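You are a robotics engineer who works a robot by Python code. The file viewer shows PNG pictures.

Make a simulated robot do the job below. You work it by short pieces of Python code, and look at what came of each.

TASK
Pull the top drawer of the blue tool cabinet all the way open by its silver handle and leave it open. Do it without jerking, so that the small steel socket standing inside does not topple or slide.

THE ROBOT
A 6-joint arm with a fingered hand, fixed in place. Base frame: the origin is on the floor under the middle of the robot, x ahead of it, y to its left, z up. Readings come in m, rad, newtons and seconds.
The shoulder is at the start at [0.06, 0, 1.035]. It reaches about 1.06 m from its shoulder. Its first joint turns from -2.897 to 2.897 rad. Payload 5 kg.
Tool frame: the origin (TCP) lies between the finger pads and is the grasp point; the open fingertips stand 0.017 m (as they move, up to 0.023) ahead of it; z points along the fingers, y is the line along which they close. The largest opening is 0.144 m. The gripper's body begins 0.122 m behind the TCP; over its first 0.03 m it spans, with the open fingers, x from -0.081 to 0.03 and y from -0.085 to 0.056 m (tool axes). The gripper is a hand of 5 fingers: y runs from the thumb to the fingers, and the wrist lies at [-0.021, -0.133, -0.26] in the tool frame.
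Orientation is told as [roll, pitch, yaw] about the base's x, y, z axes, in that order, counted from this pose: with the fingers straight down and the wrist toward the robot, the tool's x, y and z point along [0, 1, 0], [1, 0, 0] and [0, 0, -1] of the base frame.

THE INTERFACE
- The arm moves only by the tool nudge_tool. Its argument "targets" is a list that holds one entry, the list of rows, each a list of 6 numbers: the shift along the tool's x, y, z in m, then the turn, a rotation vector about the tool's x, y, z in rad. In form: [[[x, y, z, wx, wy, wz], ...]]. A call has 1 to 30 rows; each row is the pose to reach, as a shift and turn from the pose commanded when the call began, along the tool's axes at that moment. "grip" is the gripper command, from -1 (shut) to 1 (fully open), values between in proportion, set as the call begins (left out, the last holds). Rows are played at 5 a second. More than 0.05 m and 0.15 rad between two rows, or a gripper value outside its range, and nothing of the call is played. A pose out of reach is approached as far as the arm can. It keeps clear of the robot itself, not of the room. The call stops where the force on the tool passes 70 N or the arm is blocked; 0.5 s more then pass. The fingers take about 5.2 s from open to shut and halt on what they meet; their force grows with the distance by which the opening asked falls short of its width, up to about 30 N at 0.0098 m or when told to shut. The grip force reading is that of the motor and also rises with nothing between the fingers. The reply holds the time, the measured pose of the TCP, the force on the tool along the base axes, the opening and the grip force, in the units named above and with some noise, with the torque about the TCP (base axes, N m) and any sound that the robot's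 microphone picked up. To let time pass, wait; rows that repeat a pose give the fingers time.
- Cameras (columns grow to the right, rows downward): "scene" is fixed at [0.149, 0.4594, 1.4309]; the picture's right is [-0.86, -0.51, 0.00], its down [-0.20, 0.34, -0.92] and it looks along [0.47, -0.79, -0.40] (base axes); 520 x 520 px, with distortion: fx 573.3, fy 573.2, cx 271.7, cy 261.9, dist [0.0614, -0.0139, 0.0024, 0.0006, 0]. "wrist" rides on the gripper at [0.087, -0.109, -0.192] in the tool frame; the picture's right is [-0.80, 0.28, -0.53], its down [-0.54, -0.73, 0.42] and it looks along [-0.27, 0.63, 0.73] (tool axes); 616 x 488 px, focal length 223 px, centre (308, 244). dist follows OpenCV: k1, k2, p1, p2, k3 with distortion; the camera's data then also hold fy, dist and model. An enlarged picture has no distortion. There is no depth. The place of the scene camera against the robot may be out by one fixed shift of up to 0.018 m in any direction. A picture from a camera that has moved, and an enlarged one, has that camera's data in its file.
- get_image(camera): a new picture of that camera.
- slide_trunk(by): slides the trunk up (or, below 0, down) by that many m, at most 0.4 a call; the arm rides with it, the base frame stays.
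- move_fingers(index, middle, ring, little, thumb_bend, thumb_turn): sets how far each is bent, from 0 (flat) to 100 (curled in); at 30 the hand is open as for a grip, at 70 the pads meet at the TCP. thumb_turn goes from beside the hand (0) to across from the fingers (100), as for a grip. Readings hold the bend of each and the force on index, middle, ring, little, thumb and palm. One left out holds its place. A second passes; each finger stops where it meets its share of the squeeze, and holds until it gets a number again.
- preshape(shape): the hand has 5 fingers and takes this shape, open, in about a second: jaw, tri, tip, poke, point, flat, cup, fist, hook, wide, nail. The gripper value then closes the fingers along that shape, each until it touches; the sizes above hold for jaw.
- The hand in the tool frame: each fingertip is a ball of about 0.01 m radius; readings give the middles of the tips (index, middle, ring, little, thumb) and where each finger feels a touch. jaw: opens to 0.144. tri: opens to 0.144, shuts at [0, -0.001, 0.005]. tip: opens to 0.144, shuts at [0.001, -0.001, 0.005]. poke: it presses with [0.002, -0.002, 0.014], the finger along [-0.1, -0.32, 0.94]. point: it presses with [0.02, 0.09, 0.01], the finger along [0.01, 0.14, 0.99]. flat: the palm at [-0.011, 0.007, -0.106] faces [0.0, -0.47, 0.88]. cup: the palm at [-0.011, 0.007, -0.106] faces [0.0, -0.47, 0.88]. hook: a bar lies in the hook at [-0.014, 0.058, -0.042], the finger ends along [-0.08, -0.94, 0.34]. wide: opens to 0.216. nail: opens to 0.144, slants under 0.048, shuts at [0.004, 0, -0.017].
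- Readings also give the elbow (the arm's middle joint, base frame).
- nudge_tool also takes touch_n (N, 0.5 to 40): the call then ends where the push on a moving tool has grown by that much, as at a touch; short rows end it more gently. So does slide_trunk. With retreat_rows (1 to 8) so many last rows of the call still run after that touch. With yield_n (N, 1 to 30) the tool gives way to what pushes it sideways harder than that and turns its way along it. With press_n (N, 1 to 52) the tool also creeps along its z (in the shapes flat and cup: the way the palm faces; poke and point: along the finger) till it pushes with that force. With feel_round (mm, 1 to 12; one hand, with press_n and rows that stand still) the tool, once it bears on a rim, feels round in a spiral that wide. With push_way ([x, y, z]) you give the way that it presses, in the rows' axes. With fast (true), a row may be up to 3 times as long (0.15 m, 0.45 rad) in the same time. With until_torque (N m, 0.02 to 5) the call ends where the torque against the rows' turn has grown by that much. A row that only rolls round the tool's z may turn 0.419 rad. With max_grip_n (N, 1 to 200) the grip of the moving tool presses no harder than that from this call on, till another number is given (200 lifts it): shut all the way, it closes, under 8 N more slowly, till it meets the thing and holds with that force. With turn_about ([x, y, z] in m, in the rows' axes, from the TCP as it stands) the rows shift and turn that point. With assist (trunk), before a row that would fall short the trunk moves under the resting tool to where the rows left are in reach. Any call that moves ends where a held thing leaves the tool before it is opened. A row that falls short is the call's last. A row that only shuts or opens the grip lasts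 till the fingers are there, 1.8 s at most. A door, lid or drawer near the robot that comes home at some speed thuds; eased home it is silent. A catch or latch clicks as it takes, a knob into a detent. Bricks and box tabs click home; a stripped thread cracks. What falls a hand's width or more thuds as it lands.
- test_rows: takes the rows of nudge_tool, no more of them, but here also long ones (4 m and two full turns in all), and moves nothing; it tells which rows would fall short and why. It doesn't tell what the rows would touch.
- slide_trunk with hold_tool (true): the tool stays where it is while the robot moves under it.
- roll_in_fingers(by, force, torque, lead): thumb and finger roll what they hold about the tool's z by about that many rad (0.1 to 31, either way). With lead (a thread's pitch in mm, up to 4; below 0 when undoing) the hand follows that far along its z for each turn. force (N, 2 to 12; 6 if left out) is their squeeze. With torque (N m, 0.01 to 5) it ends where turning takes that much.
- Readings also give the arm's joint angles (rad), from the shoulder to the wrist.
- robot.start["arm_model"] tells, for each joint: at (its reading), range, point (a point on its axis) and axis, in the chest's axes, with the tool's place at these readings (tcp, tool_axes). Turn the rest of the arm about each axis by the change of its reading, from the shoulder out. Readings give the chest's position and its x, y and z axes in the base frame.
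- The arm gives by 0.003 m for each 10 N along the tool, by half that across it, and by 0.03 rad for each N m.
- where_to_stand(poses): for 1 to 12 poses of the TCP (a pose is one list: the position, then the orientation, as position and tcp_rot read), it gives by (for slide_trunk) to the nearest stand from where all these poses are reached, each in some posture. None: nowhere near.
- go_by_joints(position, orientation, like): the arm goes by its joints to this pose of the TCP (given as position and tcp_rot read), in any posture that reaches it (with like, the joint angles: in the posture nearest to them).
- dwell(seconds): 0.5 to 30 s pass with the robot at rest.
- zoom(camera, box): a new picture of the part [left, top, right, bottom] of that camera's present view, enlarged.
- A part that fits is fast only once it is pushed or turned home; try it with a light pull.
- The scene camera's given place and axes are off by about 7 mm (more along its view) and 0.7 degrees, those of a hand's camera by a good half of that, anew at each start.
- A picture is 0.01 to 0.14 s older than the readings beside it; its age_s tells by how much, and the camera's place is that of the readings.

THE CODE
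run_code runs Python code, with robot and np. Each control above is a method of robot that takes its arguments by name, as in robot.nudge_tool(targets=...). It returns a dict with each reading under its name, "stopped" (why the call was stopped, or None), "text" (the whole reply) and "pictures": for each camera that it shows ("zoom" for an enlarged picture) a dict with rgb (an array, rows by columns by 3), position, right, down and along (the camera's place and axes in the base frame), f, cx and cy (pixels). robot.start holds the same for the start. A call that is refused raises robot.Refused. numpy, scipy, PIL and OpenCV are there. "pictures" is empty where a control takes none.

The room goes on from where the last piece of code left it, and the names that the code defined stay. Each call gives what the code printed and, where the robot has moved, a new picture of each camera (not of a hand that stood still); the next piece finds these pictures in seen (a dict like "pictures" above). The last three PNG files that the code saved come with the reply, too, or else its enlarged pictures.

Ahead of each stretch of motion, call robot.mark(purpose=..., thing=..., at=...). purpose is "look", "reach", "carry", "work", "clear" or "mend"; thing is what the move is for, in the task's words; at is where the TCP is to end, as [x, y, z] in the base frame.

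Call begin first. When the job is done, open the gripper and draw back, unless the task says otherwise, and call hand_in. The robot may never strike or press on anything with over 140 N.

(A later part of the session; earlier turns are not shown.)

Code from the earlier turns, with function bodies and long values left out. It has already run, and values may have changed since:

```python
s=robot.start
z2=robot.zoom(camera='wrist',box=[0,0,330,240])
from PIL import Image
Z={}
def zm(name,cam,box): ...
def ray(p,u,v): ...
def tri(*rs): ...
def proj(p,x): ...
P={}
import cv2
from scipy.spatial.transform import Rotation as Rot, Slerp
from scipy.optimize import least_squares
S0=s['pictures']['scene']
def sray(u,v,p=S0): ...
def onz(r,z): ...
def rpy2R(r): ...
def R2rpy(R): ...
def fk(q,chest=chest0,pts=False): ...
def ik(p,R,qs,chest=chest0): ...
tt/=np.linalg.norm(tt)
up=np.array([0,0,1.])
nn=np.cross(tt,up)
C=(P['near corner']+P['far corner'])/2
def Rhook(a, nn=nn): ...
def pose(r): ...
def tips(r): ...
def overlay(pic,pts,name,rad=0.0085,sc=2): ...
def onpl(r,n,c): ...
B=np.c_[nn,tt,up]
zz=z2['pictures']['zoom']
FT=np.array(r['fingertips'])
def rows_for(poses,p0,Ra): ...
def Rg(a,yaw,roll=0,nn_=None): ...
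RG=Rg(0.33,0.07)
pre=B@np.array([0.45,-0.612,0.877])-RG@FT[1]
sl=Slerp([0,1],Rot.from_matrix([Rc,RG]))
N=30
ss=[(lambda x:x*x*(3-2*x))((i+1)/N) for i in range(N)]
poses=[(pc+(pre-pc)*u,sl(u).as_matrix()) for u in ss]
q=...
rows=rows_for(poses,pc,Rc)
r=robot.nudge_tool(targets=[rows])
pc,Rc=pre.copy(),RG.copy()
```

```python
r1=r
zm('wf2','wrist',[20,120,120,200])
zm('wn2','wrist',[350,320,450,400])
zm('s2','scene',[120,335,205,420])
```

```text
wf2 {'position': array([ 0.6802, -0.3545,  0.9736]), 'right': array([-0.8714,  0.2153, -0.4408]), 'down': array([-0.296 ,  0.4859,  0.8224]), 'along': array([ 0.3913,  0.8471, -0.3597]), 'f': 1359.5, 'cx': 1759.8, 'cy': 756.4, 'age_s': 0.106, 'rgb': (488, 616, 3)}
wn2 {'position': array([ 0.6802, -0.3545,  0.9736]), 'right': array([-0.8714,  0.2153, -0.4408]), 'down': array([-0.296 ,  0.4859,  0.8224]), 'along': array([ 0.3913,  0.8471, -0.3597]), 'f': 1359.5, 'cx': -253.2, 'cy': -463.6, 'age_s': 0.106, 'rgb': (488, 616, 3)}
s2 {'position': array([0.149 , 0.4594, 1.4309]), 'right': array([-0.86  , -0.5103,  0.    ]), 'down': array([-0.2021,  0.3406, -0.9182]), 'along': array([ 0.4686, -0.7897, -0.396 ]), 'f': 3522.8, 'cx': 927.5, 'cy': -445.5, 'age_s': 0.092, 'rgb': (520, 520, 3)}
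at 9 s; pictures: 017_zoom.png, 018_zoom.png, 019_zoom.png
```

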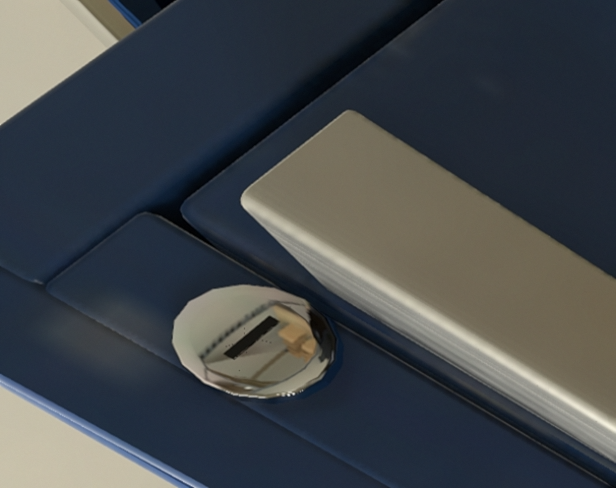

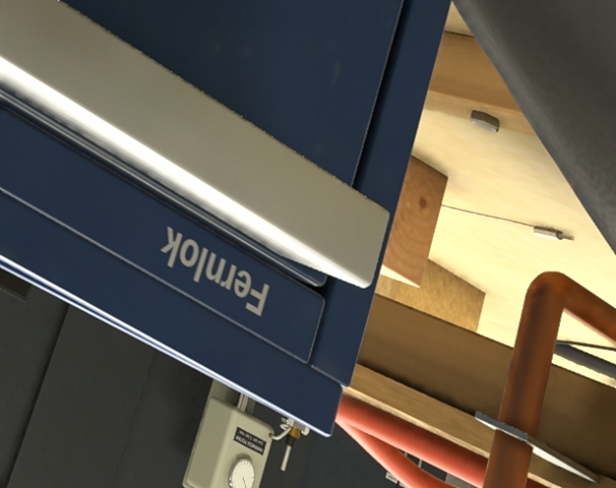

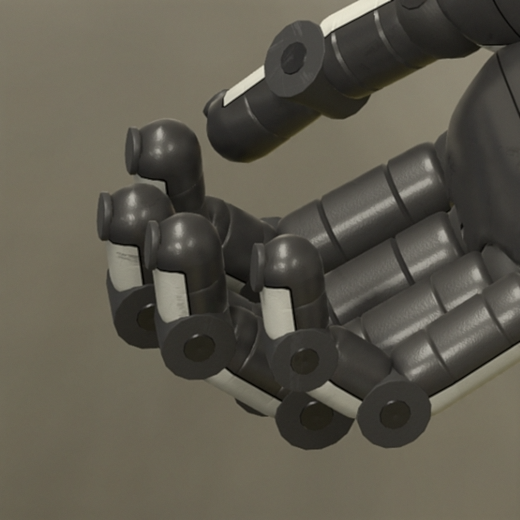

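```python
obs=[('sn','nr',130,334),('sn','nc',331,300),('sn','nl',351,401),('sf','fr',194,246),('sf','fc',306,235),('sf','fl',315,293),
('wn','nr',160,64),('wn','nc',165,128),('wn','nl',188,216),('wf','fr',392,178),('wf','fc',411,220),('wf','fl',393,256),
('wf2','fc',238,201),('wf2','fl',350,108),('wn2','nc',370,290),('wn2','nl',390,212)]
T1=tips(r1)
T0=FT@rpy2R([0,0,-0.001]).T+np.array([0.2991,-0.4481,1.1104])
fo=[('s2',T1[0],168,150),('s2',T1[1],139,214),('s2',T1[2],188,244),('s2',T1[3],292,265),('s2',T1[4],238,130),
('h1',T0[0],251,397),('h1',T0[3],308,334),('h2',T0[0],224,252),('h2',T0[1],258,280),('h2',T0[2],300,306)]
def cam(name,x):
    p=dict(Z[name]) if isinstance(name,str) else dict(name)
    sc=np.allclose(p['position'],S0['position'])
    o=x[0:6] if sc else x[6:12]
    M=np.c_[p['right'],p['down'],p['along']]
    p['position']=p['position']+M@o[:3];M=M@Rot.from_rotvec(o[3:]).as_matrix()
    p['right'],p['down'],p['along']=M.T;return p
def hp(x):
    c=x[12:15];n=np.array([np.cos(x[15]),np.sin(x[15]),0]);t=np.cross(up,n);L,h,d=x[16:19]
    o={}
    for e,sg in(('n',1),('f',-1)):
        o[e+'c']=c+sg*t*L/2;o[e+'l']=o[e+'c']-up*h;o[e+'r']=o[e+'c']+n*d
    return o,n,t
def res(x):
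    o,_,_=hp(x);out=[]
    for nm,k,u,v in obs:
        c=cam(nm,x);out+=list((proj(c,o[k])-[u,v])/c['f']/0.002)
    for nm,X,u,v in fo:
        c=cam(nm,x);out+=list((proj(c,X)-[u,v])/c['f']*((X-c['position'])@c['along'])/0.002)
    return np.r_[out,x[0:3]/0.012,x[3:6]/0.01,x[6:9]/0.004,x[9:12]/0.006]
x0=np.r_[np.zeros(12),C,np.arctan2(nn[1],nn[0]),0.575,0.0235,0.034]
fit=least_squares(res,x0);X=fit.x
sd=np.sqrt(np.diag(np.linalg.inv(fit.jac.T@fit.jac)))
print(X,sd,fit.fun.round(1),sep='\n')
H,n2,t2=hp(X);B2=np.c_[n2,t2,up];print('corner',X[12:15]@B2,n2);print(T1@B2)
```

```text
[-0.0046  0.0052  0.0018 -0.0018  0.0005 -0.0042  0.0029  0.0013 -0.0089
  0.0099 -0.0008  0.0028  0.8092 -0.0638  0.9286  0.7793  0.5809  0.0234
  0.033 ]
[0.0054 0.0038 0.0025 0.0038 0.0052 0.0024 0.0013 0.0013 0.0015 0.002
 0.0028 0.0016 0.0012 0.0008 0.0008 0.0047 0.0021 0.0005 0.001 ]
[ 0.3  0.1  0.1  0.1 -0.2  0.1  0.1 -0.  -0.2  0.1 -0.2  1.3  0.2 -0.7
  0.1  0.1  0.4 -0.6  0.   0.5  0.2  0.3 -0.4  0.1 -0.7 -0.2  0.3  0.8
  0.6 -0.8  0.7 -0.4 -0.4 -0.2 -0.1 -0.1 -0.3 -0.3 -0.1 -0.2  0.8 -0.9
 -1.4  0.8  1.5 -0.6 -0.9  0.2 -0.9  0.6 -0.3  1.6 -0.4  0.4  0.2 -0.2
  0.1 -0.4  0.7  0.3 -2.2  1.7 -0.1  0.5]
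corner [ 0.5308 -0.614   0.9286] [0.7114 0.7028 0.    ]
[[ 0.437  -0.6416  0.881 ]
 [ 0.4455 -0.6131  0.8795]
 [ 0.4337 -0.5893  0.8844]
 [ 0.4076 -0.5642  0.8901]
 [ 0.4138 -0.7001  0.8491]]
at 9 s; pictures: none, as the robot has not moved
```

```python
nn,tt,B=n2,t2,B2
FT=np.array(r['fingertips'])
RG=Rg(0.31,0.125,-0.06)
print((FT-FT[1])@RG.T@B)
def sm(x): return x*x*(3-2*x)
def show(r):
    print('stopped',r['stopped'],'t',r['time_s'],'tcp',np.array(r['position'])@B,'F',np.array(r['wrist_force'])@B,'M',r['moment'],'bend',r['bend'],'ff',r['finger forces'])
    for k in r:
        if k not in s and k!='pictures': print('  ',k,r[k])
def go(p,R,N,prof=sm,**kw):
    global pc,Rc
    sl=Slerp([0,1],Rot.from_matrix([Rc,R]))
    ps=[(pc+(p-pc)*prof((i+1)/N),sl(prof((i+1)/N)).as_matrix()) for i in range(N)]
    r=robot.nudge_tool(targets=[rows_for(ps,pc,Rc)],**kw)
    if r['stopped']: pc=np.array(r['position']);Rc=R
    else: pc,Rc=p.copy(),R.copy()
    show(r);return r
tg=B@np.array([0.550,-0.614,0.882])-RG@FT[1]
robot.mark(purpose='reach',thing='silver handle of the top drawer',at=(tg+nn*0.004+up*0.028).tolist())
r=go(tg,RG,11);print(tips(r)@B)
zm('w3','wrist',[270,200,400,310])
```

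```text
[[-0.0068 -0.0288  0.0033]
 [ 0.      0.      0.    ]
 [-0.0131  0.0233  0.0037]
 [-0.0405  0.0472  0.0083]
 [-0.0272 -0.0904 -0.0244]]
stopped None t 11.4 tcp [ 0.5494 -0.6241  0.9366] F [ 0.7088 -0.2785  0.4   ] M [0.03, 0.04, 0.01] bend [59.0, 52.0, 58.0, 67.0, 78.0, 13.0] ff [0.0, 0.0, 0.0, 0.1, 0.1, 0.1]
   joints allow a turn about the tool's z of [1.047, -2.793]
[[ 0.5434 -0.6408  0.8858]
 [ 0.5502 -0.612   0.8824]
 [ 0.5371 -0.5887  0.8861]
 [ 0.5098 -0.5648  0.8907]
 [ 0.5231 -0.7024  0.858 ]]
w3 {'position': array([ 0.7634, -0.2785,  0.9882]), 'right': array([-0.867 ,  0.1418, -0.4777]), 'down': array([-0.349 ,  0.5117,  0.7852]), 'along': array([ 0.3558,  0.8473, -0.3941]), 'f': 988.7, 'cx': 188.2, 'cy': 195.2, 'age_s': 0.102, 'rgb': (488, 616, 3)}
at 11 s; pictures: scene, wrist, 021_zoom.png
```

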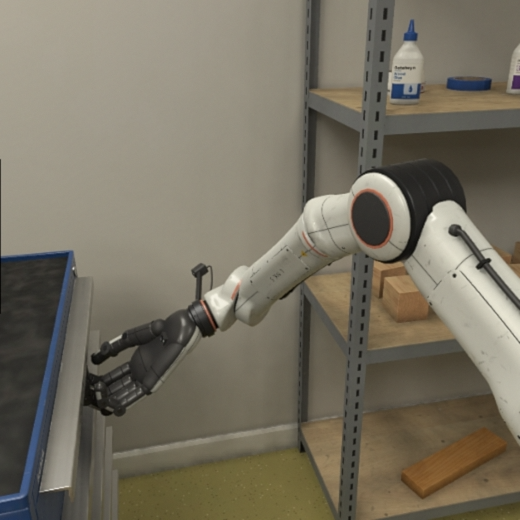

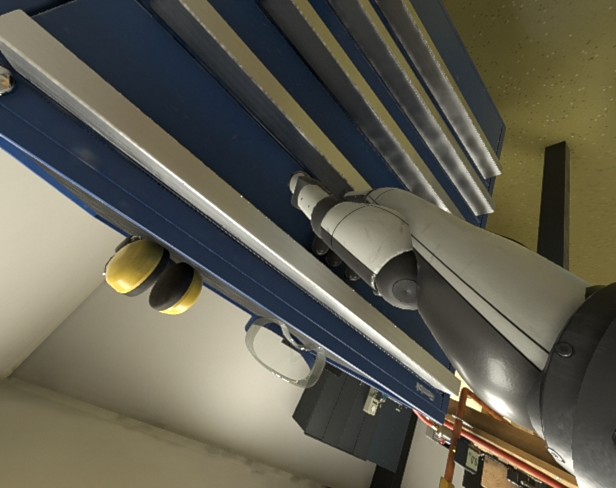

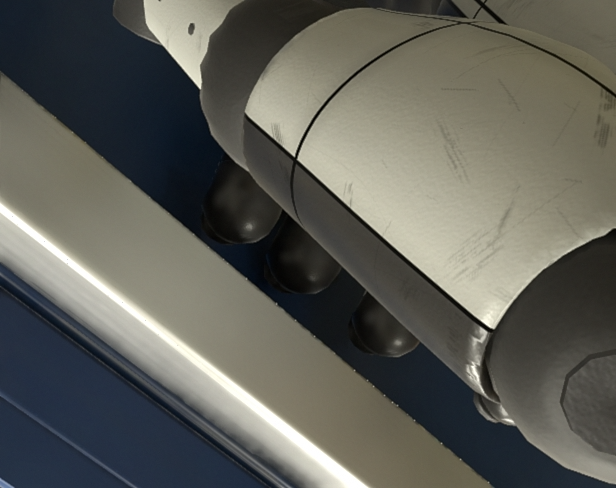

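```python
RG=Rg(0.31,0.0,-0.05);print((FT-FT[1])@RG.T@B)
m0=pc+Rc@FT[1];sl=Slerp([0,1],Rot.from_matrix([Rc,RG]))
ps=[]
for i in range(14):
    R=sl(sm(min(1,(i+1)/5))).as_matrix();d=0.0003*min(i+1,5)+0.0009*max(0,i-4)
    ps.append((m0+nn*d+up*0.003*min(1,(i+1)/5)-R@FT[1],R))
r=robot.nudge_tool(targets=[rows_for(ps,pc,Rc)],touch_n=2);print(r['text']);show(r);print(tips(r)@B)
print(R2rpy(RG),ps[-1][0]@B)
```

```text
[[-0.0104 -0.0278  0.003 ]
 [ 0.      0.      0.    ]
 [-0.0101  0.0247  0.0038]
 [-0.0343  0.0518  0.0086]
 [-0.038  -0.0861 -0.0255]]
time_s: 14.1
position: [0.8307, -0.0571, 0.9389]
tcp_rot: [2.968, 1.261, 0.617]
wrist_force: [-0.8, -0.7, 0.5]
moment: [-0.01, 0.07, -0.01]
finger_gap: 0.0398
grip_force: 0.2
shape: hook
bend: [59.0, 52.0, 58.0, 67.0, 78.0, 13.0]
finger forces: [0.0, 0.8, 0.0, 0.0, 0.1, 0.0]
fingertips: [[0.0127, 0.0469, -0.0231], [-0.0137, 0.0528, -0.0154], [-0.0397, 0.0437, -0.0218], [-0.0665, 0.0305, -0.043], [0.0695, 0.0684, -0.059]]
touch: [-, [-0.0139, 0.0794, -0.0121], -, -, -]
joint angles: [0.415, 0.808, 0.0, 1.55, 1.248, 1.244, 0.445]
elbow: [0.3204, -0.1131, 1.25]
joints allow a turn about the tool's z of: [1.396, -2.618]
trunk travel left (down, up): [-0.444, 0.146]
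chest position: [0.0019, 0.001, 1.0343]
chest axes: [[1.0, 0.0001, -0.0015], [-0.0001, 1.0, 0.0003], [0.0015, -0.0003, 1.0]]
stopped in row 11: the force on the tool changed by as much as was asked; the commanded pose now lies on the row's line, as far along as the tool got
stopped stopped in row 11: the force on the tool changed by as much as was asked; the commanded pose now lies on the row's line, as far along as the tool got t 14.1 tcp [ 0.5508 -0.6244  0.9389] F [-1.0611  0.0642  0.5   ] M [-0.01, 0.07, -0.01] bend [59.0, 52.0, 58.0, 67.0, 78.0, 13.0] ff [0.0, 0.8, 0.0, 0.0, 0.1, 0.0]
   touch [None, [-0.0139, 0.0794, -0.0121], None, None, None]
   joints allow a turn about the tool's z of [1.396, -2.618]
   stopped in row 11 the force on the tool changed by as much as was asked; the commanded pose now lies on the row's line, as far along as the tool got
[[ 0.543  -0.6398  0.888 ]
 [ 0.552  -0.6136  0.8833]
 [ 0.5431 -0.5873  0.8886]
 [ 0.5188 -0.5603  0.8934]
 [ 0.5154 -0.6983  0.8597]]
[2.979  1.2569 0.6245] [ 0.5569 -0.6265  0.939 ]
at 14 s; pictures: scene, wrist
```

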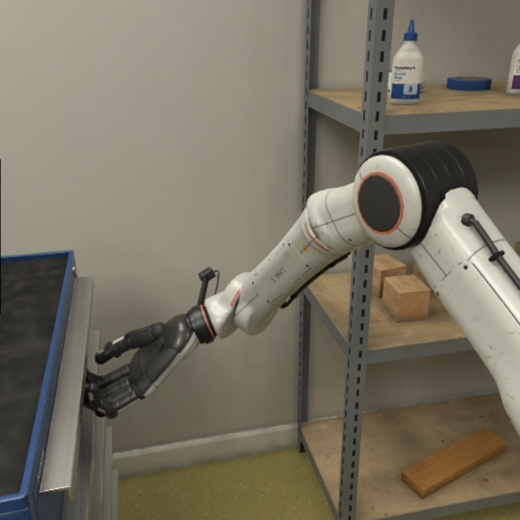

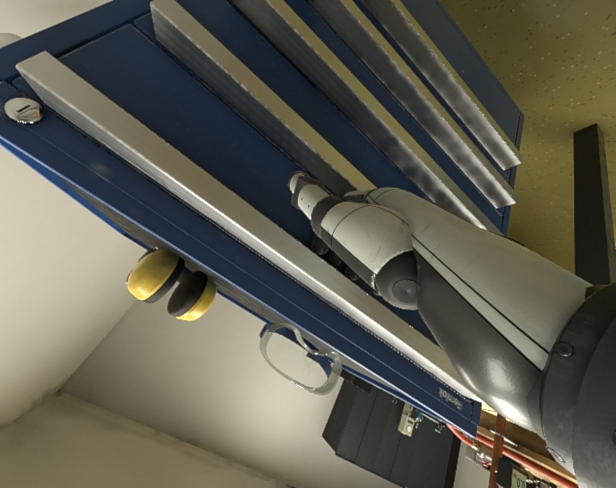

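```python
pc=np.array(r['position']);Rc=RG.copy()
r=go(pc+up*0.025,RG,14,touch_n=4);print(tips(r)@B)
zm('w4','wrist',[270,200,400,310]);zm('s4','scene',[50,340,150,440])
```

```text
stopped None t 17.2 tcp [ 0.5508 -0.6253  0.9639] F [0.7071 0.0043 0.3   ] M [-0.02, -0.02, 0.01] bend [59.0, 52.0, 58.0, 67.0, 78.0, 13.0] ff [0.7, 0.3, 0.1, 0.0, 0.1, 0.1]
   touch [[0.0119, 0.0512, -0.0361], [-0.0151, 0.0797, -0.0123], None, None, None]
   joints allow a turn about the tool's z of [1.396, -2.618]
[[ 0.5433 -0.6392  0.9131]
 [ 0.5517 -0.6133  0.9093]
 [ 0.543  -0.5883  0.9136]
 [ 0.5187 -0.5613  0.9183]
 [ 0.5156 -0.6994  0.8847]]
w4 {'position': array([ 0.7385, -0.2679,  1.0165]), 'right': array([-0.8456,  0.2493, -0.4722]), 'down': array([-0.2805,  0.5451,  0.7901]), 'along': array([ 0.4544,  0.8005, -0.3909]), 'f': 988.7, 'cx': 188.2, 'cy': 195.2, 'age_s': 0.086, 'rgb': (488, 616, 3)}
s4 {'position': array([0.149 , 0.4594, 1.4309]), 'right': array([-0.86  , -0.5103,  0.    ]), 'down': array([-0.2021,  0.3406, -0.9182]), 'along': array([ 0.4686, -0.7897, -0.396 ]), 'f': 3005.3, 'cx': 1151.7, 'cy': -404.2, 'age_s': 0.105, 'rgb': (520, 520, 3)}
at 17 s; pictures: scene, wrist, 026_zoom.png, 027_zoom.png
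```

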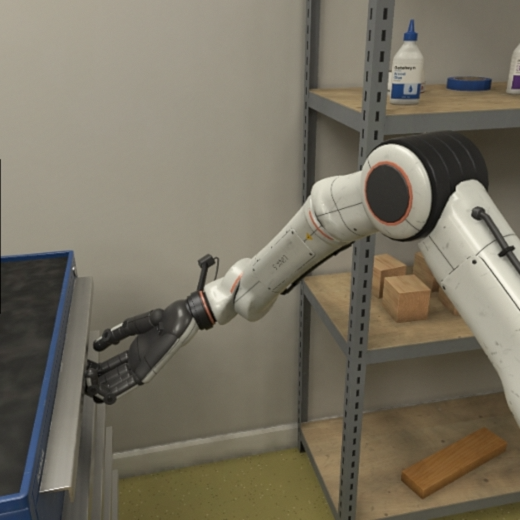

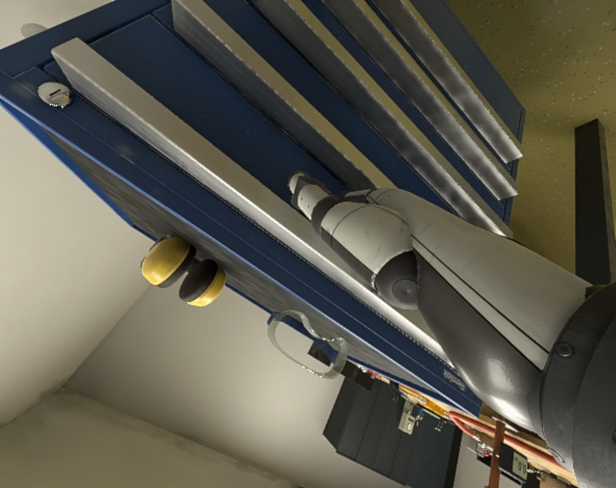

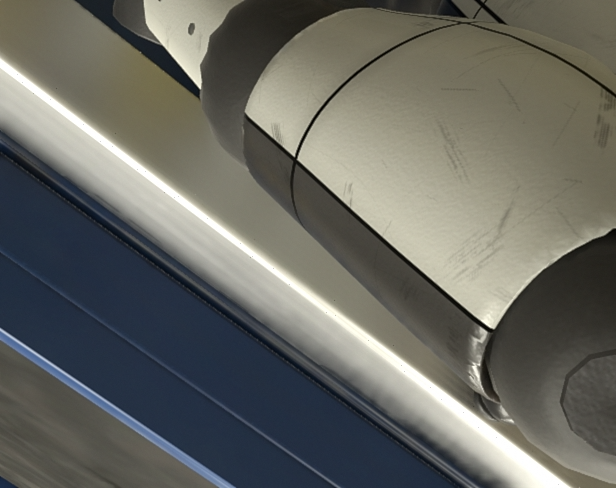

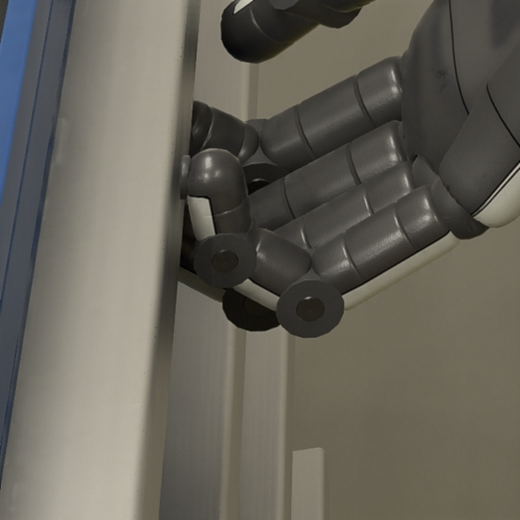

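```python
p_closed=pc.copy()
robot.mark(purpose='work',thing='top drawer, pulled open by its silver handle',at=(pc-nn*0.40).tolist())
r=go(pc-nn*0.045,RG,30,touch_n=30);print(tips(r)@B)
zm('s5','scene',[30,300,200,520])
```

```text
stopped None t 23.7 tcp [ 0.5084 -0.6251  0.9638] F [ 5.8042 -0.9545  0.3   ] M [0.2, -0.22, 0.03] bend [59.0, 52.0, 58.0, 67.0, 78.0, 13.0] ff [3.3, 0.0, 1.6, 0.0, 0.1, 0.1]
   touch [[0.0118, 0.0502, -0.034], None, [-0.0413, 0.0454, -0.0326], None, None]
   joints allow a turn about the tool's z of [1.745, -2.443]
[[ 0.5    -0.6392  0.9126]
 [ 0.5099 -0.6133  0.9089]
 [ 0.4999 -0.5878  0.9126]
 [ 0.4769 -0.561   0.9179]
 [ 0.474  -0.699   0.8842]]
s5 {'position': array([0.149 , 0.4594, 1.4309]), 'right': array([-0.86  , -0.5103,  0.    ]), 'down': array([-0.2021,  0.3406, -0.9182]), 'along': array([ 0.4686, -0.7897, -0.396 ]), 'f': 1375.8, 'cx': 632.0, 'cy': -90.1, 'age_s': 0.113, 'rgb': (520, 520, 3)}
at 24 s; pictures: scene, wrist, 030_zoom.png
```

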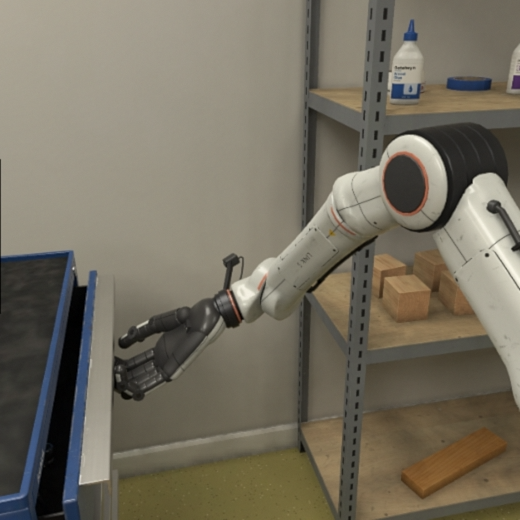

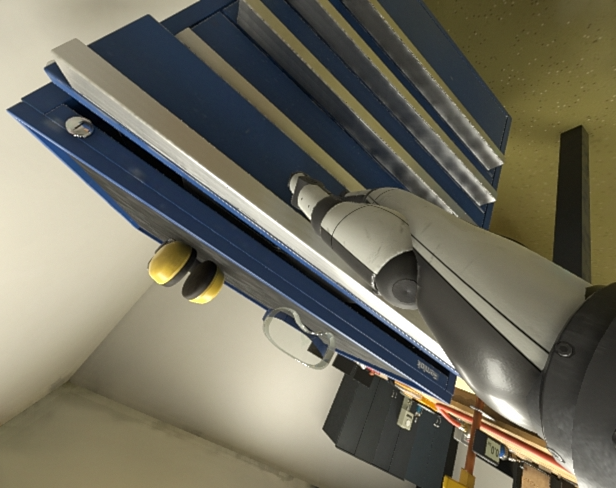

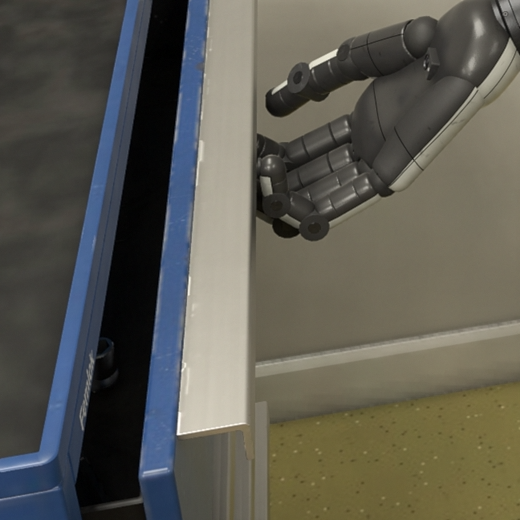

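```python
zm('k1','scene',[25,425,120,520])
im=Z['k1']['rgb'].astype(float)/255;Image.fromarray((im**0.5*255).astype(np.uint8)).resize((1040,1040),Image.BICUBIC).save('k1.png')
steps=[0.001,0.002,0.003,0.004]+[0.02]*22
dd=np.cumsum(steps);print(dd[-1]+0.045)
rows=rows_for([(pc-nn*d,RG) for d in dd],pc,Rc)
print(robot.test_rows(targets=[rows])['text'])
q=np.array(r['joint angles'])
for d in (0.1,0.2,0.3,0.35,0.4,0.45):
    q,e=ik(pc-nn*d,RG,q);T,RR,o=fk(q,pts=True);print(d+0.045,q,round(e,4),o[3]@B,o[5]@B)
```

```text
k1 {'position': array([0.149 , 0.4594, 1.4309]), 'right': array([-0.86  , -0.5103,  0.    ]), 'down': array([-0.2021,  0.3406, -0.9182]), 'along': array([ 0.4686, -0.7897, -0.396 ]), 'f': 3183.3, 'cx': 1348.9, 'cy': -888.6, 'age_s': 0.113, 'rgb': (520, 520, 3)}
0.4950000000000001
every row is in reach
fingertips at the last pose, as now bent (base frame): [[0.484, -0.421, 0.912], [0.473, -0.396, 0.909], [0.448, -0.384, 0.913], [0.412, -0.381, 0.919], [0.507, -0.483, 0.885]]
0.14500000000000002 [0.6586 0.6861 0.     1.7047 1.0231 1.4554 0.3271] 0.0 [ 0.0767 -0.2948  1.2835] [ 0.1174 -0.6007  1.0104]
0.245 [0.837  0.677  0.     1.7215 0.842  1.606  0.2366] 0.0 [ 0.0315 -0.2945  1.2858] [ 0.0174 -0.6007  1.0104]
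0.345 [1.0125 0.7054 0.     1.6698 0.6472 1.7669 0.1521] 0.0 [-0.0139 -0.2955  1.2786] [-0.0826 -0.6007  1.0104]
0.39499999999999996 [1.096  0.7337 0.     1.6181 0.5476 1.8533 0.1102] 0.0 [-0.0368 -0.2964  1.2712] [-0.1326 -0.6007  1.0104]
0.445 [1.1754 0.7716 0.     1.5484 0.4469 1.9454 0.0673] 0.0 [-0.0599 -0.2974  1.2609] [-0.1826 -0.6007  1.0104]
0.495 [1.2499 0.8197 0.     1.4598 0.3446 2.0453 0.022 ] 0.0 [-0.0833 -0.2985  1.2475] [-0.2326 -0.6007  1.0104]
at 24 s; pictures: scene, wrist, k1.png
```

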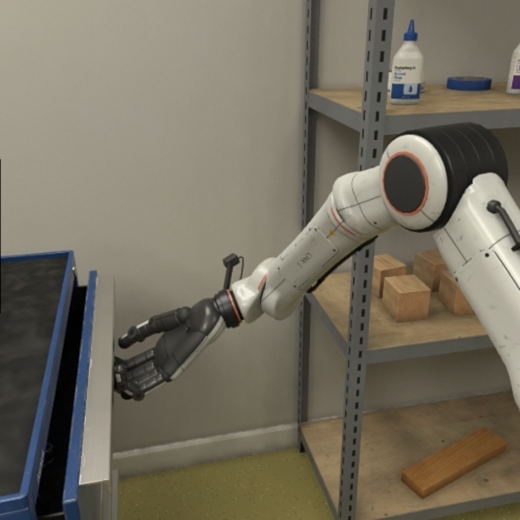

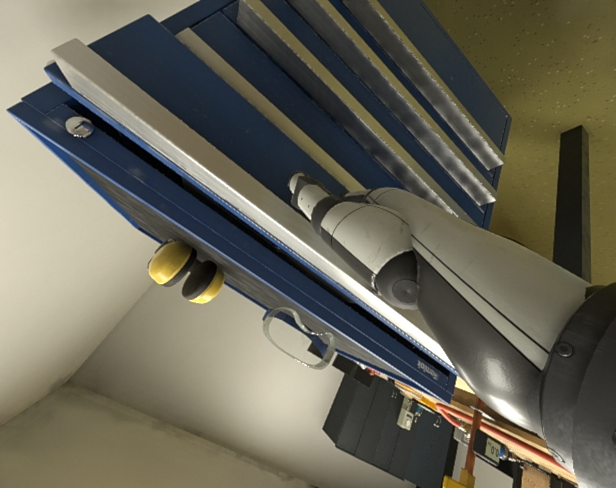

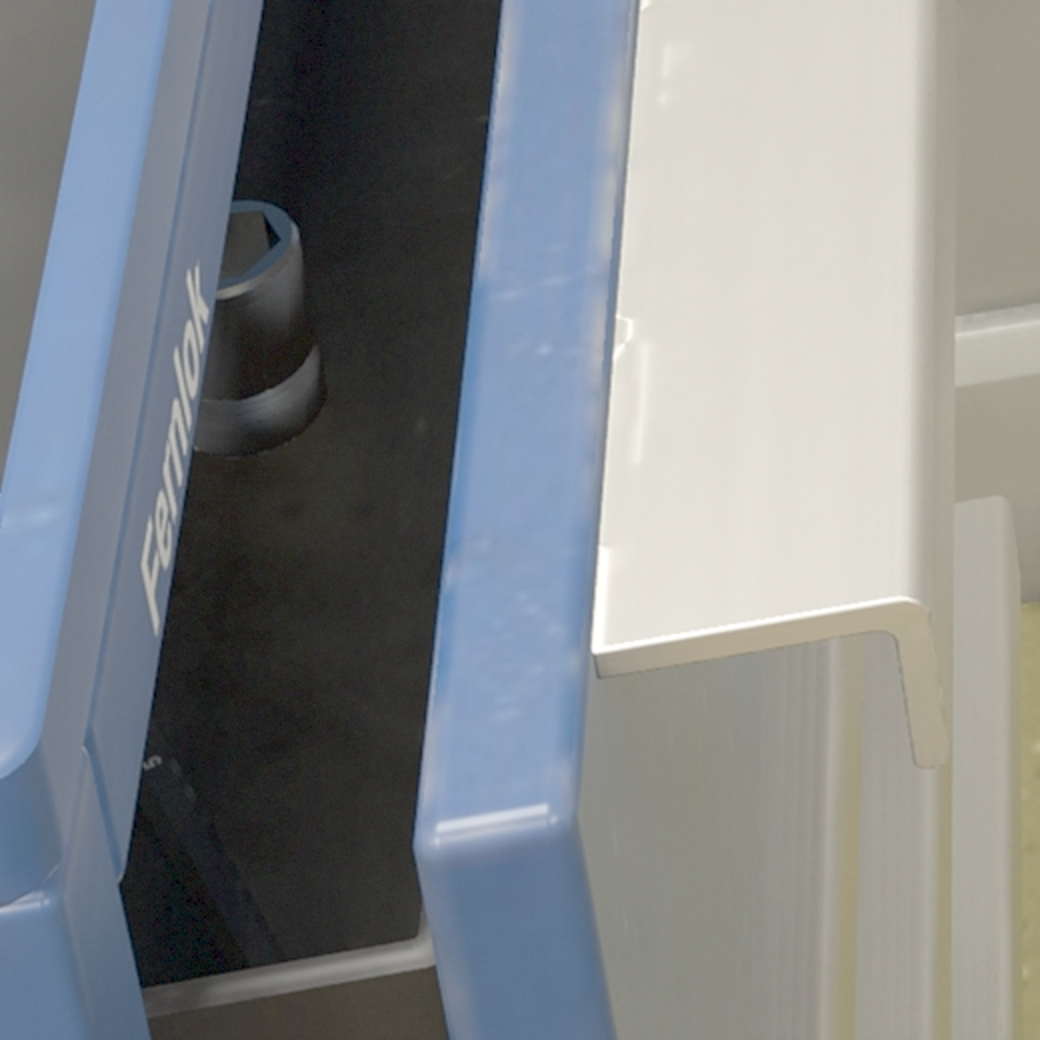

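```python
r=robot.nudge_tool(targets=[rows],touch_n=9);print(r['text']);show(r);print(tips(r)@B)
print('travel',(p_closed-np.array(r['position']))@nn)
```

```text
time_s: 38.5
position: [0.5626, -0.3219, 0.9639]
tcp_rot: [2.999, 1.234, 0.646]
wrist_force: [4.2, 3.7, -0.7]
moment: [0.26, -0.25, 0.0]
finger_gap: 0.0404
grip_force: 0.0
shape: hook
bend: [59.0, 52.0, 58.0, 67.0, 78.0, 13.0]
finger forces: [4.4, 0.0, 1.6, 0.0, 0.1, 0.1]
fingertips: [[0.0117, 0.0478, -0.0237], [-0.0147, 0.052, -0.0155], [-0.0403, 0.0439, -0.0219], [-0.0665, 0.0305, -0.043], [0.0695, 0.0684, -0.059]]
touch: [[0.0124, 0.0489, -0.0332], -, [-0.0392, 0.0455, -0.032], -, -]
joint angles: [1.066, 0.735, 0.0, 1.632, 0.585, 1.845, 0.108]
elbow: [0.19, -0.2326, 1.272]
joints allow a turn about the tool's z of: [0.873, -2.094]
trunk travel left (down, up): [-0.444, 0.146]
chest position: [0.0013, 0.0004, 1.0342]
chest axes: [[1.0, -0.0005, -0.001], [0.0005, 1.0, 0.0008], [0.001, -0.0008, 1.0]]
stopped in row 21: the force on the tool changed by as much as was asked; the commanded pose now lies on the row's line, as far along as the tool got
stopped stopped in row 21: the force on the tool changed by as much as was asked; the commanded pose now lies on the row's line, as far along as the tool got t 38.5 tcp [ 0.174  -0.6244  0.9639] F [ 5.5882 -0.3194 -0.7   ] M [0.26, -0.25, 0.0] bend [59.0, 52.0, 58.0, 67.0, 78.0, 13.0] ff [4.4, 0.0, 1.6, 0.0, 0.1, 0.1]
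   touch [[0.0124, 0.0489, -0.0332], None, [-0.0392, 0.0455, -0.032], None, None]
   joints allow a turn about the tool's z of [0.873, -2.094]
   stopped in row 21 the force on the tool changed by as much as was asked; the commanded pose now lies on the row's line, as far along as the tool got
[[ 0.1673 -0.6386  0.9116]
 [ 0.1764 -0.6122  0.9091]
 [ 0.1677 -0.5864  0.9134]
 [ 0.1433 -0.56    0.9179]
 [ 0.1408 -0.6978  0.8833]]
travel 0.37682442750623024
at 39 s; pictures: scene, wrist
```

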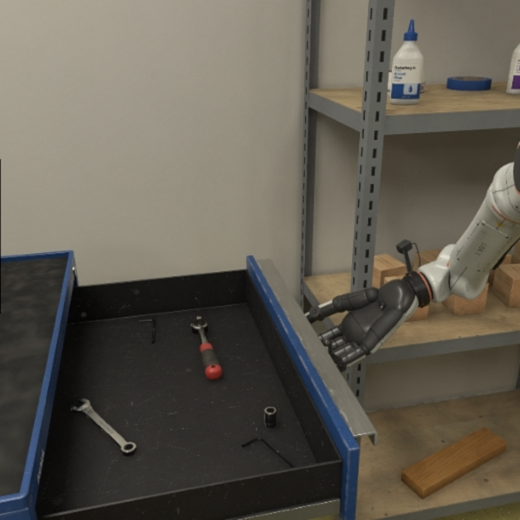

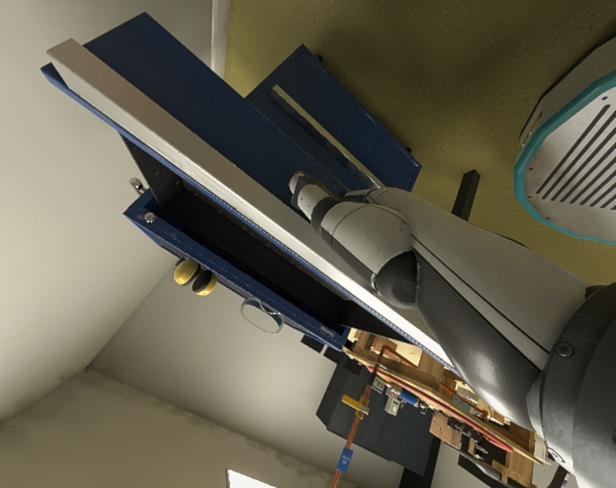

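```python
zm('k2','scene',[235,385,385,520])
zm('k3','scene',[245,395,295,445])
zm('k4','scene',[340,405,400,465])
cz=cam(zz,X)
print('top corners',onz(ray(cz,577,172),0.973)@B,onz(ray(cz,503,2),0.973)@B)
```

```text
k2 {'position': array([0.149 , 0.4594, 1.4309]), 'right': array([-0.86  , -0.5103,  0.    ]), 'down': array([-0.2021,  0.3406, -0.9182]), 'along': array([ 0.4686, -0.7897, -0.396 ]), 'f': 1999.1, 'cx': 127.5, 'cy': -396.7, 'age_s': 0.107, 'rgb': (520, 520, 3)}
k3 {'position': array([0.149 , 0.4594, 1.4309]), 'right': array([-0.86  , -0.5103,  0.    ]), 'down': array([-0.2021,  0.3406, -0.9182]), 'along': array([ 0.4686, -0.7897, -0.396 ]), 'f': 5990.6, 'cx': 277.6, 'cy': -1381.5, 'age_s': 0.107, 'rgb': (520, 520, 3)}
k4 {'position': array([0.149 , 0.4594, 1.4309]), 'right': array([-0.86  , -0.5103,  0.    ]), 'down': array([-0.2021,  0.3406, -0.9182]), 'along': array([ 0.4686, -0.7897, -0.396 ]), 'f': 4993.5, 'cx': -588.6, 'cy': -1233.0, 'age_s': 0.107, 'rgb': (520, 520, 3)}
top corners [ 0.5583 -0.9417  0.973 ] [ 1.1305 -0.9874  0.973 ]
at 39 s; pictures: 037_zoom.png, 038_zoom.png, 039_zoom.png
```

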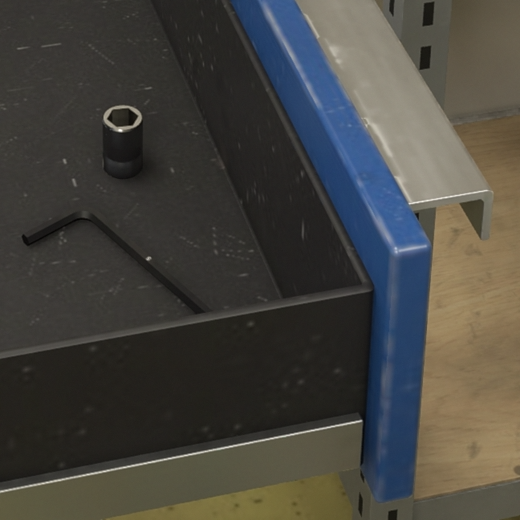

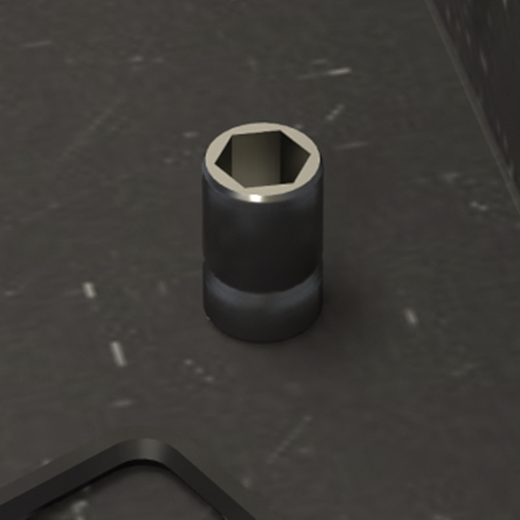

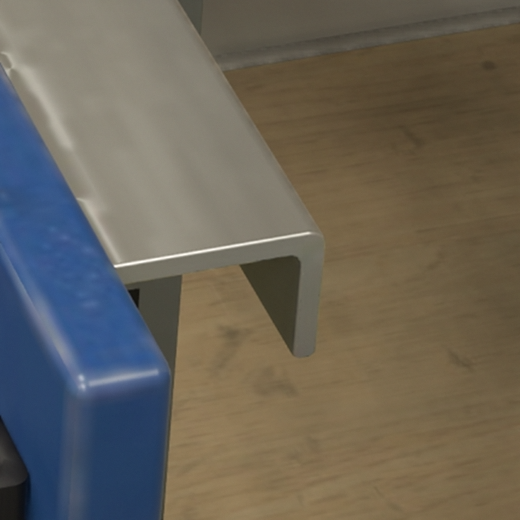

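```python
def hpos(name,uv): return onz(ray(cam(name,X),*uv),0.9286)@B
print('closed',hpos('sn',(130,334)),'first',hpos('k1',(297,327)),'now',hpos('k4',(114,266)))
pc=np.array(r['position'])
rows=rows_for([(pc-nn*0.001*(i+1),RG) for i in range(22)],pc,Rc)
r=robot.nudge_tool(targets=[rows],touch_n=16);show(r);print(tips(r)@B)
print('travel',(p_closed-np.array(r['position']))@nn)
zm('k5','scene',[340,405,400,465])
```

```text
closed [ 0.5641 -0.3239  0.9286] first [ 0.5222 -0.3236  0.9286] now [ 0.1889 -0.3256  0.9286]
stopped stopped in row 11: the force on the tool changed by as much as was asked; the commanded pose now lies on the row's line, as far along as the tool got t 41.3 tcp [ 0.1725 -0.6243  0.9642] F [ 8.1337 -0.3038 -3.    ] M [0.31, -0.34, -0.01] bend [60.0, 53.0, 58.0, 67.0, 78.0, 13.0] ff [7.2, 2.1, 3.2, 0.1, 0.0, 0.0]
   touch [[0.0117, 0.0455, -0.0325], [-0.015, 0.0795, -0.0127], [-0.0404, 0.0429, -0.0315], None, None]
   joints allow a turn about the tool's z of [0.873, -2.094]
   stopped in row 11 the force on the tool changed by as much as was asked; the commanded pose now lies on the row's line, as far along as the tool got
[[ 0.1664 -0.6388  0.9135]
 [ 0.1777 -0.6118  0.9094]
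 [ 0.1664 -0.5867  0.9137]
 [ 0.1429 -0.5599  0.9175]
 [ 0.1417 -0.6976  0.8826]]
travel 0.3783808982297969
k5 {'position': array([0.149 , 0.4594, 1.4309]), 'right': array([-0.86  , -0.5103,  0.    ]), 'down': array([-0.2021,  0.3406, -0.9182]), 'along': array([ 0.4686, -0.7897, -0.396 ]), 'f': 4993.5, 'cx': -588.6, 'cy': -1233.0, 'age_s': 0.114, 'rgb': (520, 520, 3)}
at 41 s; pictures: scene, wrist, 041_zoom.png
```

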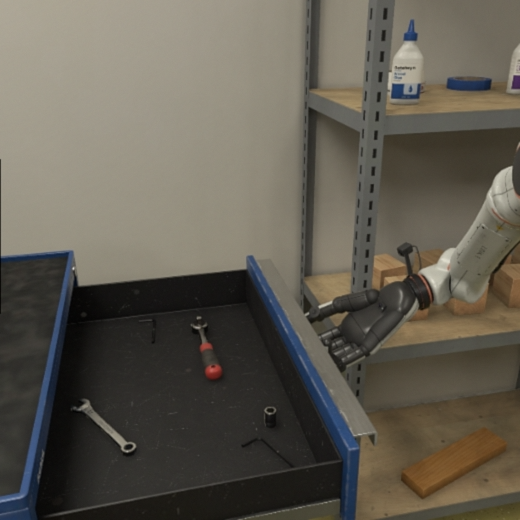

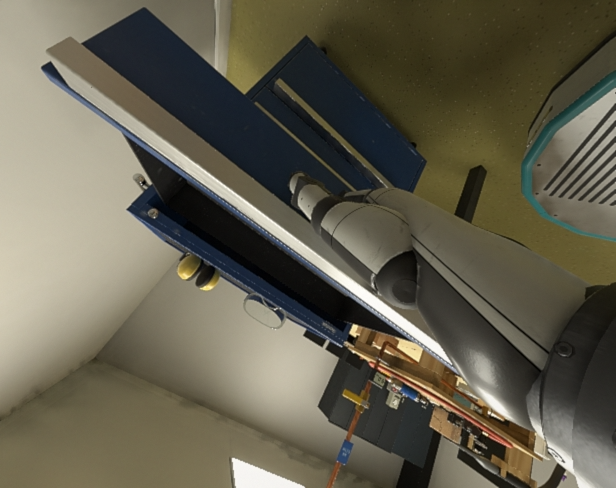

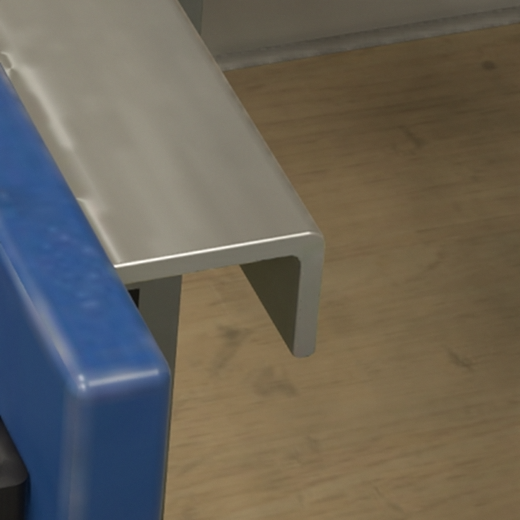

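```python
pc=np.array(r['position'])-nn*0.003
ps=[]
for i in range(1,25):
    d=nn*0.003*sm(min(1,i/4))-up*0.035*sm(min(1,i/15))-nn*0.125*sm(max(0,(i-10)/14))
    ps.append((pc+d,RG))
rows=rows_for(ps,pc,Rc)
t=robot.test_rows(targets=[rows])['text'];print(t)
if t.startswith('every row'):
    robot.mark(purpose='clear',thing='silver handle of the top drawer',at=ps[-1][0].tolist())
    r=robot.nudge_tool(targets=[rows],grip=1);show(r);print(tips(r)@B)
    zm('k6','scene',[340,405,400,465]);zm('k7','scene',[245,395,295,445])
```

```text
every row is in reach
fingertips at the last pose, as now bent (base frame): [[0.48, -0.425, 0.875], [0.469, -0.399, 0.871], [0.444, -0.388, 0.876], [0.408, -0.385, 0.88], [0.504, -0.485, 0.845]]
stopped None t 47.2 tcp [ 0.0509 -0.6266  0.9246] F [-0.9188 -0.0763 -0.3   ] M [-0.01, -0.02, 0.04] bend [59.0, 52.0, 57.0, 67.0, 78.0, 13.0] ff [0.0, 0.0, 0.1, 0.1, 0.0, 0.1]
   joints allow a turn about the tool's z of [0.524, -2.094]
[[ 0.0439 -0.6402  0.8715]
 [ 0.0551 -0.6156  0.8688]
 [ 0.0441 -0.5879  0.8745]
 [ 0.0203 -0.5623  0.8784]
 [ 0.0187 -0.7001  0.8436]]
k6 {'position': array([0.149 , 0.4594, 1.4309]), 'right': array([-0.86  , -0.5103,  0.    ]), 'down': array([-0.2021,  0.3406, -0.9182]), 'along': array([ 0.4686, -0.7897, -0.396 ]), 'f': 4993.5, 'cx': -588.6, 'cy': -1233.0, 'age_s': 0.087, 'rgb': (520, 520, 3)}
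k7 {'position': array([0.149 , 0.4594, 1.4309]), 'right': array([-0.86  , -0.5103,  0.    ]), 'down': array([-0.2021,  0.3406, -0.9182]), 'along': array([ 0.4686, -0.7897, -0.396 ]), 'f': 5990.6, 'cx': 277.6, 'cy': -1381.5, 'age_s': 0.087, 'rgb': (520, 520, 3)}
at 47 s; pictures: scene, wrist, 045_zoom.png, 046_zoom.png
```

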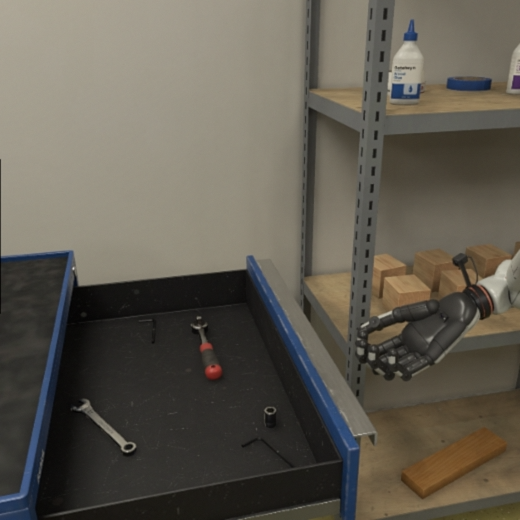

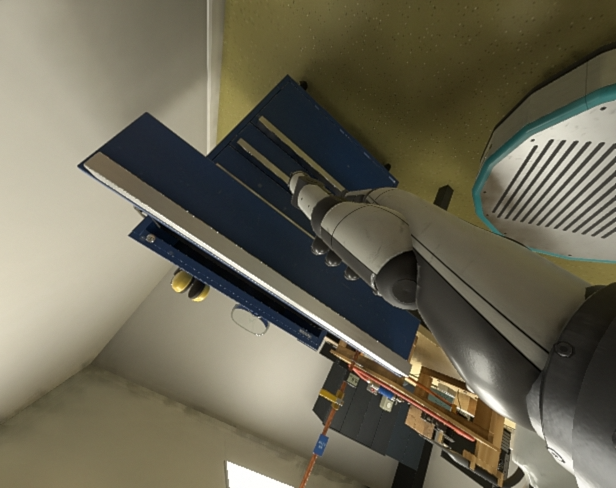

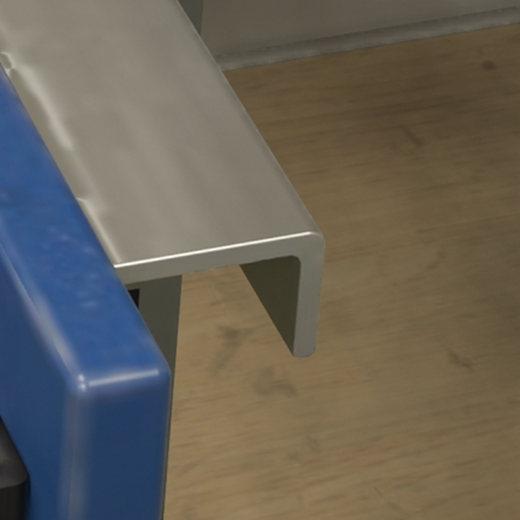

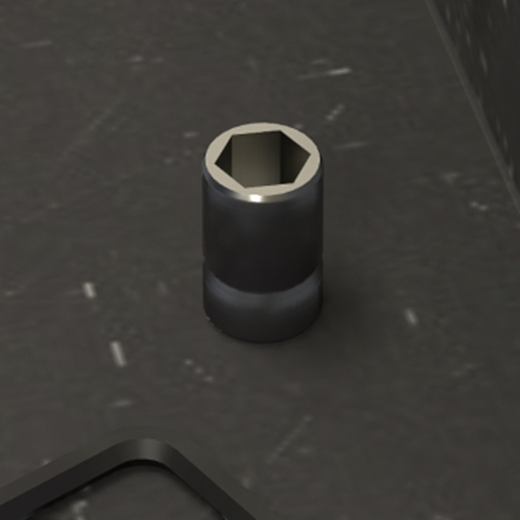

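```python
sh=B@(hpos('k6',(114,266))-hpos('k1',(297,327)))
o,d=ray(cam('k1',X),121.5,123)
x,e=tri((o+sh,d),ray(cam('k7',X),263,160));print(x@B,e)
o,d=ray(cam('k1',X),130,201)
x,e=tri((o+sh,d),ray(cam('k7',X),263,301));print(x@B,e)
```

```text
[ 0.2532 -0.5061  0.8427] [0.0, 0.0]
[ 0.2541 -0.5026  0.8192] [0.0002, 0.0002]
at 47 s; pictures: none, as the robot has not moved
```

Request:
hand_in()

```text
Handed in.
```

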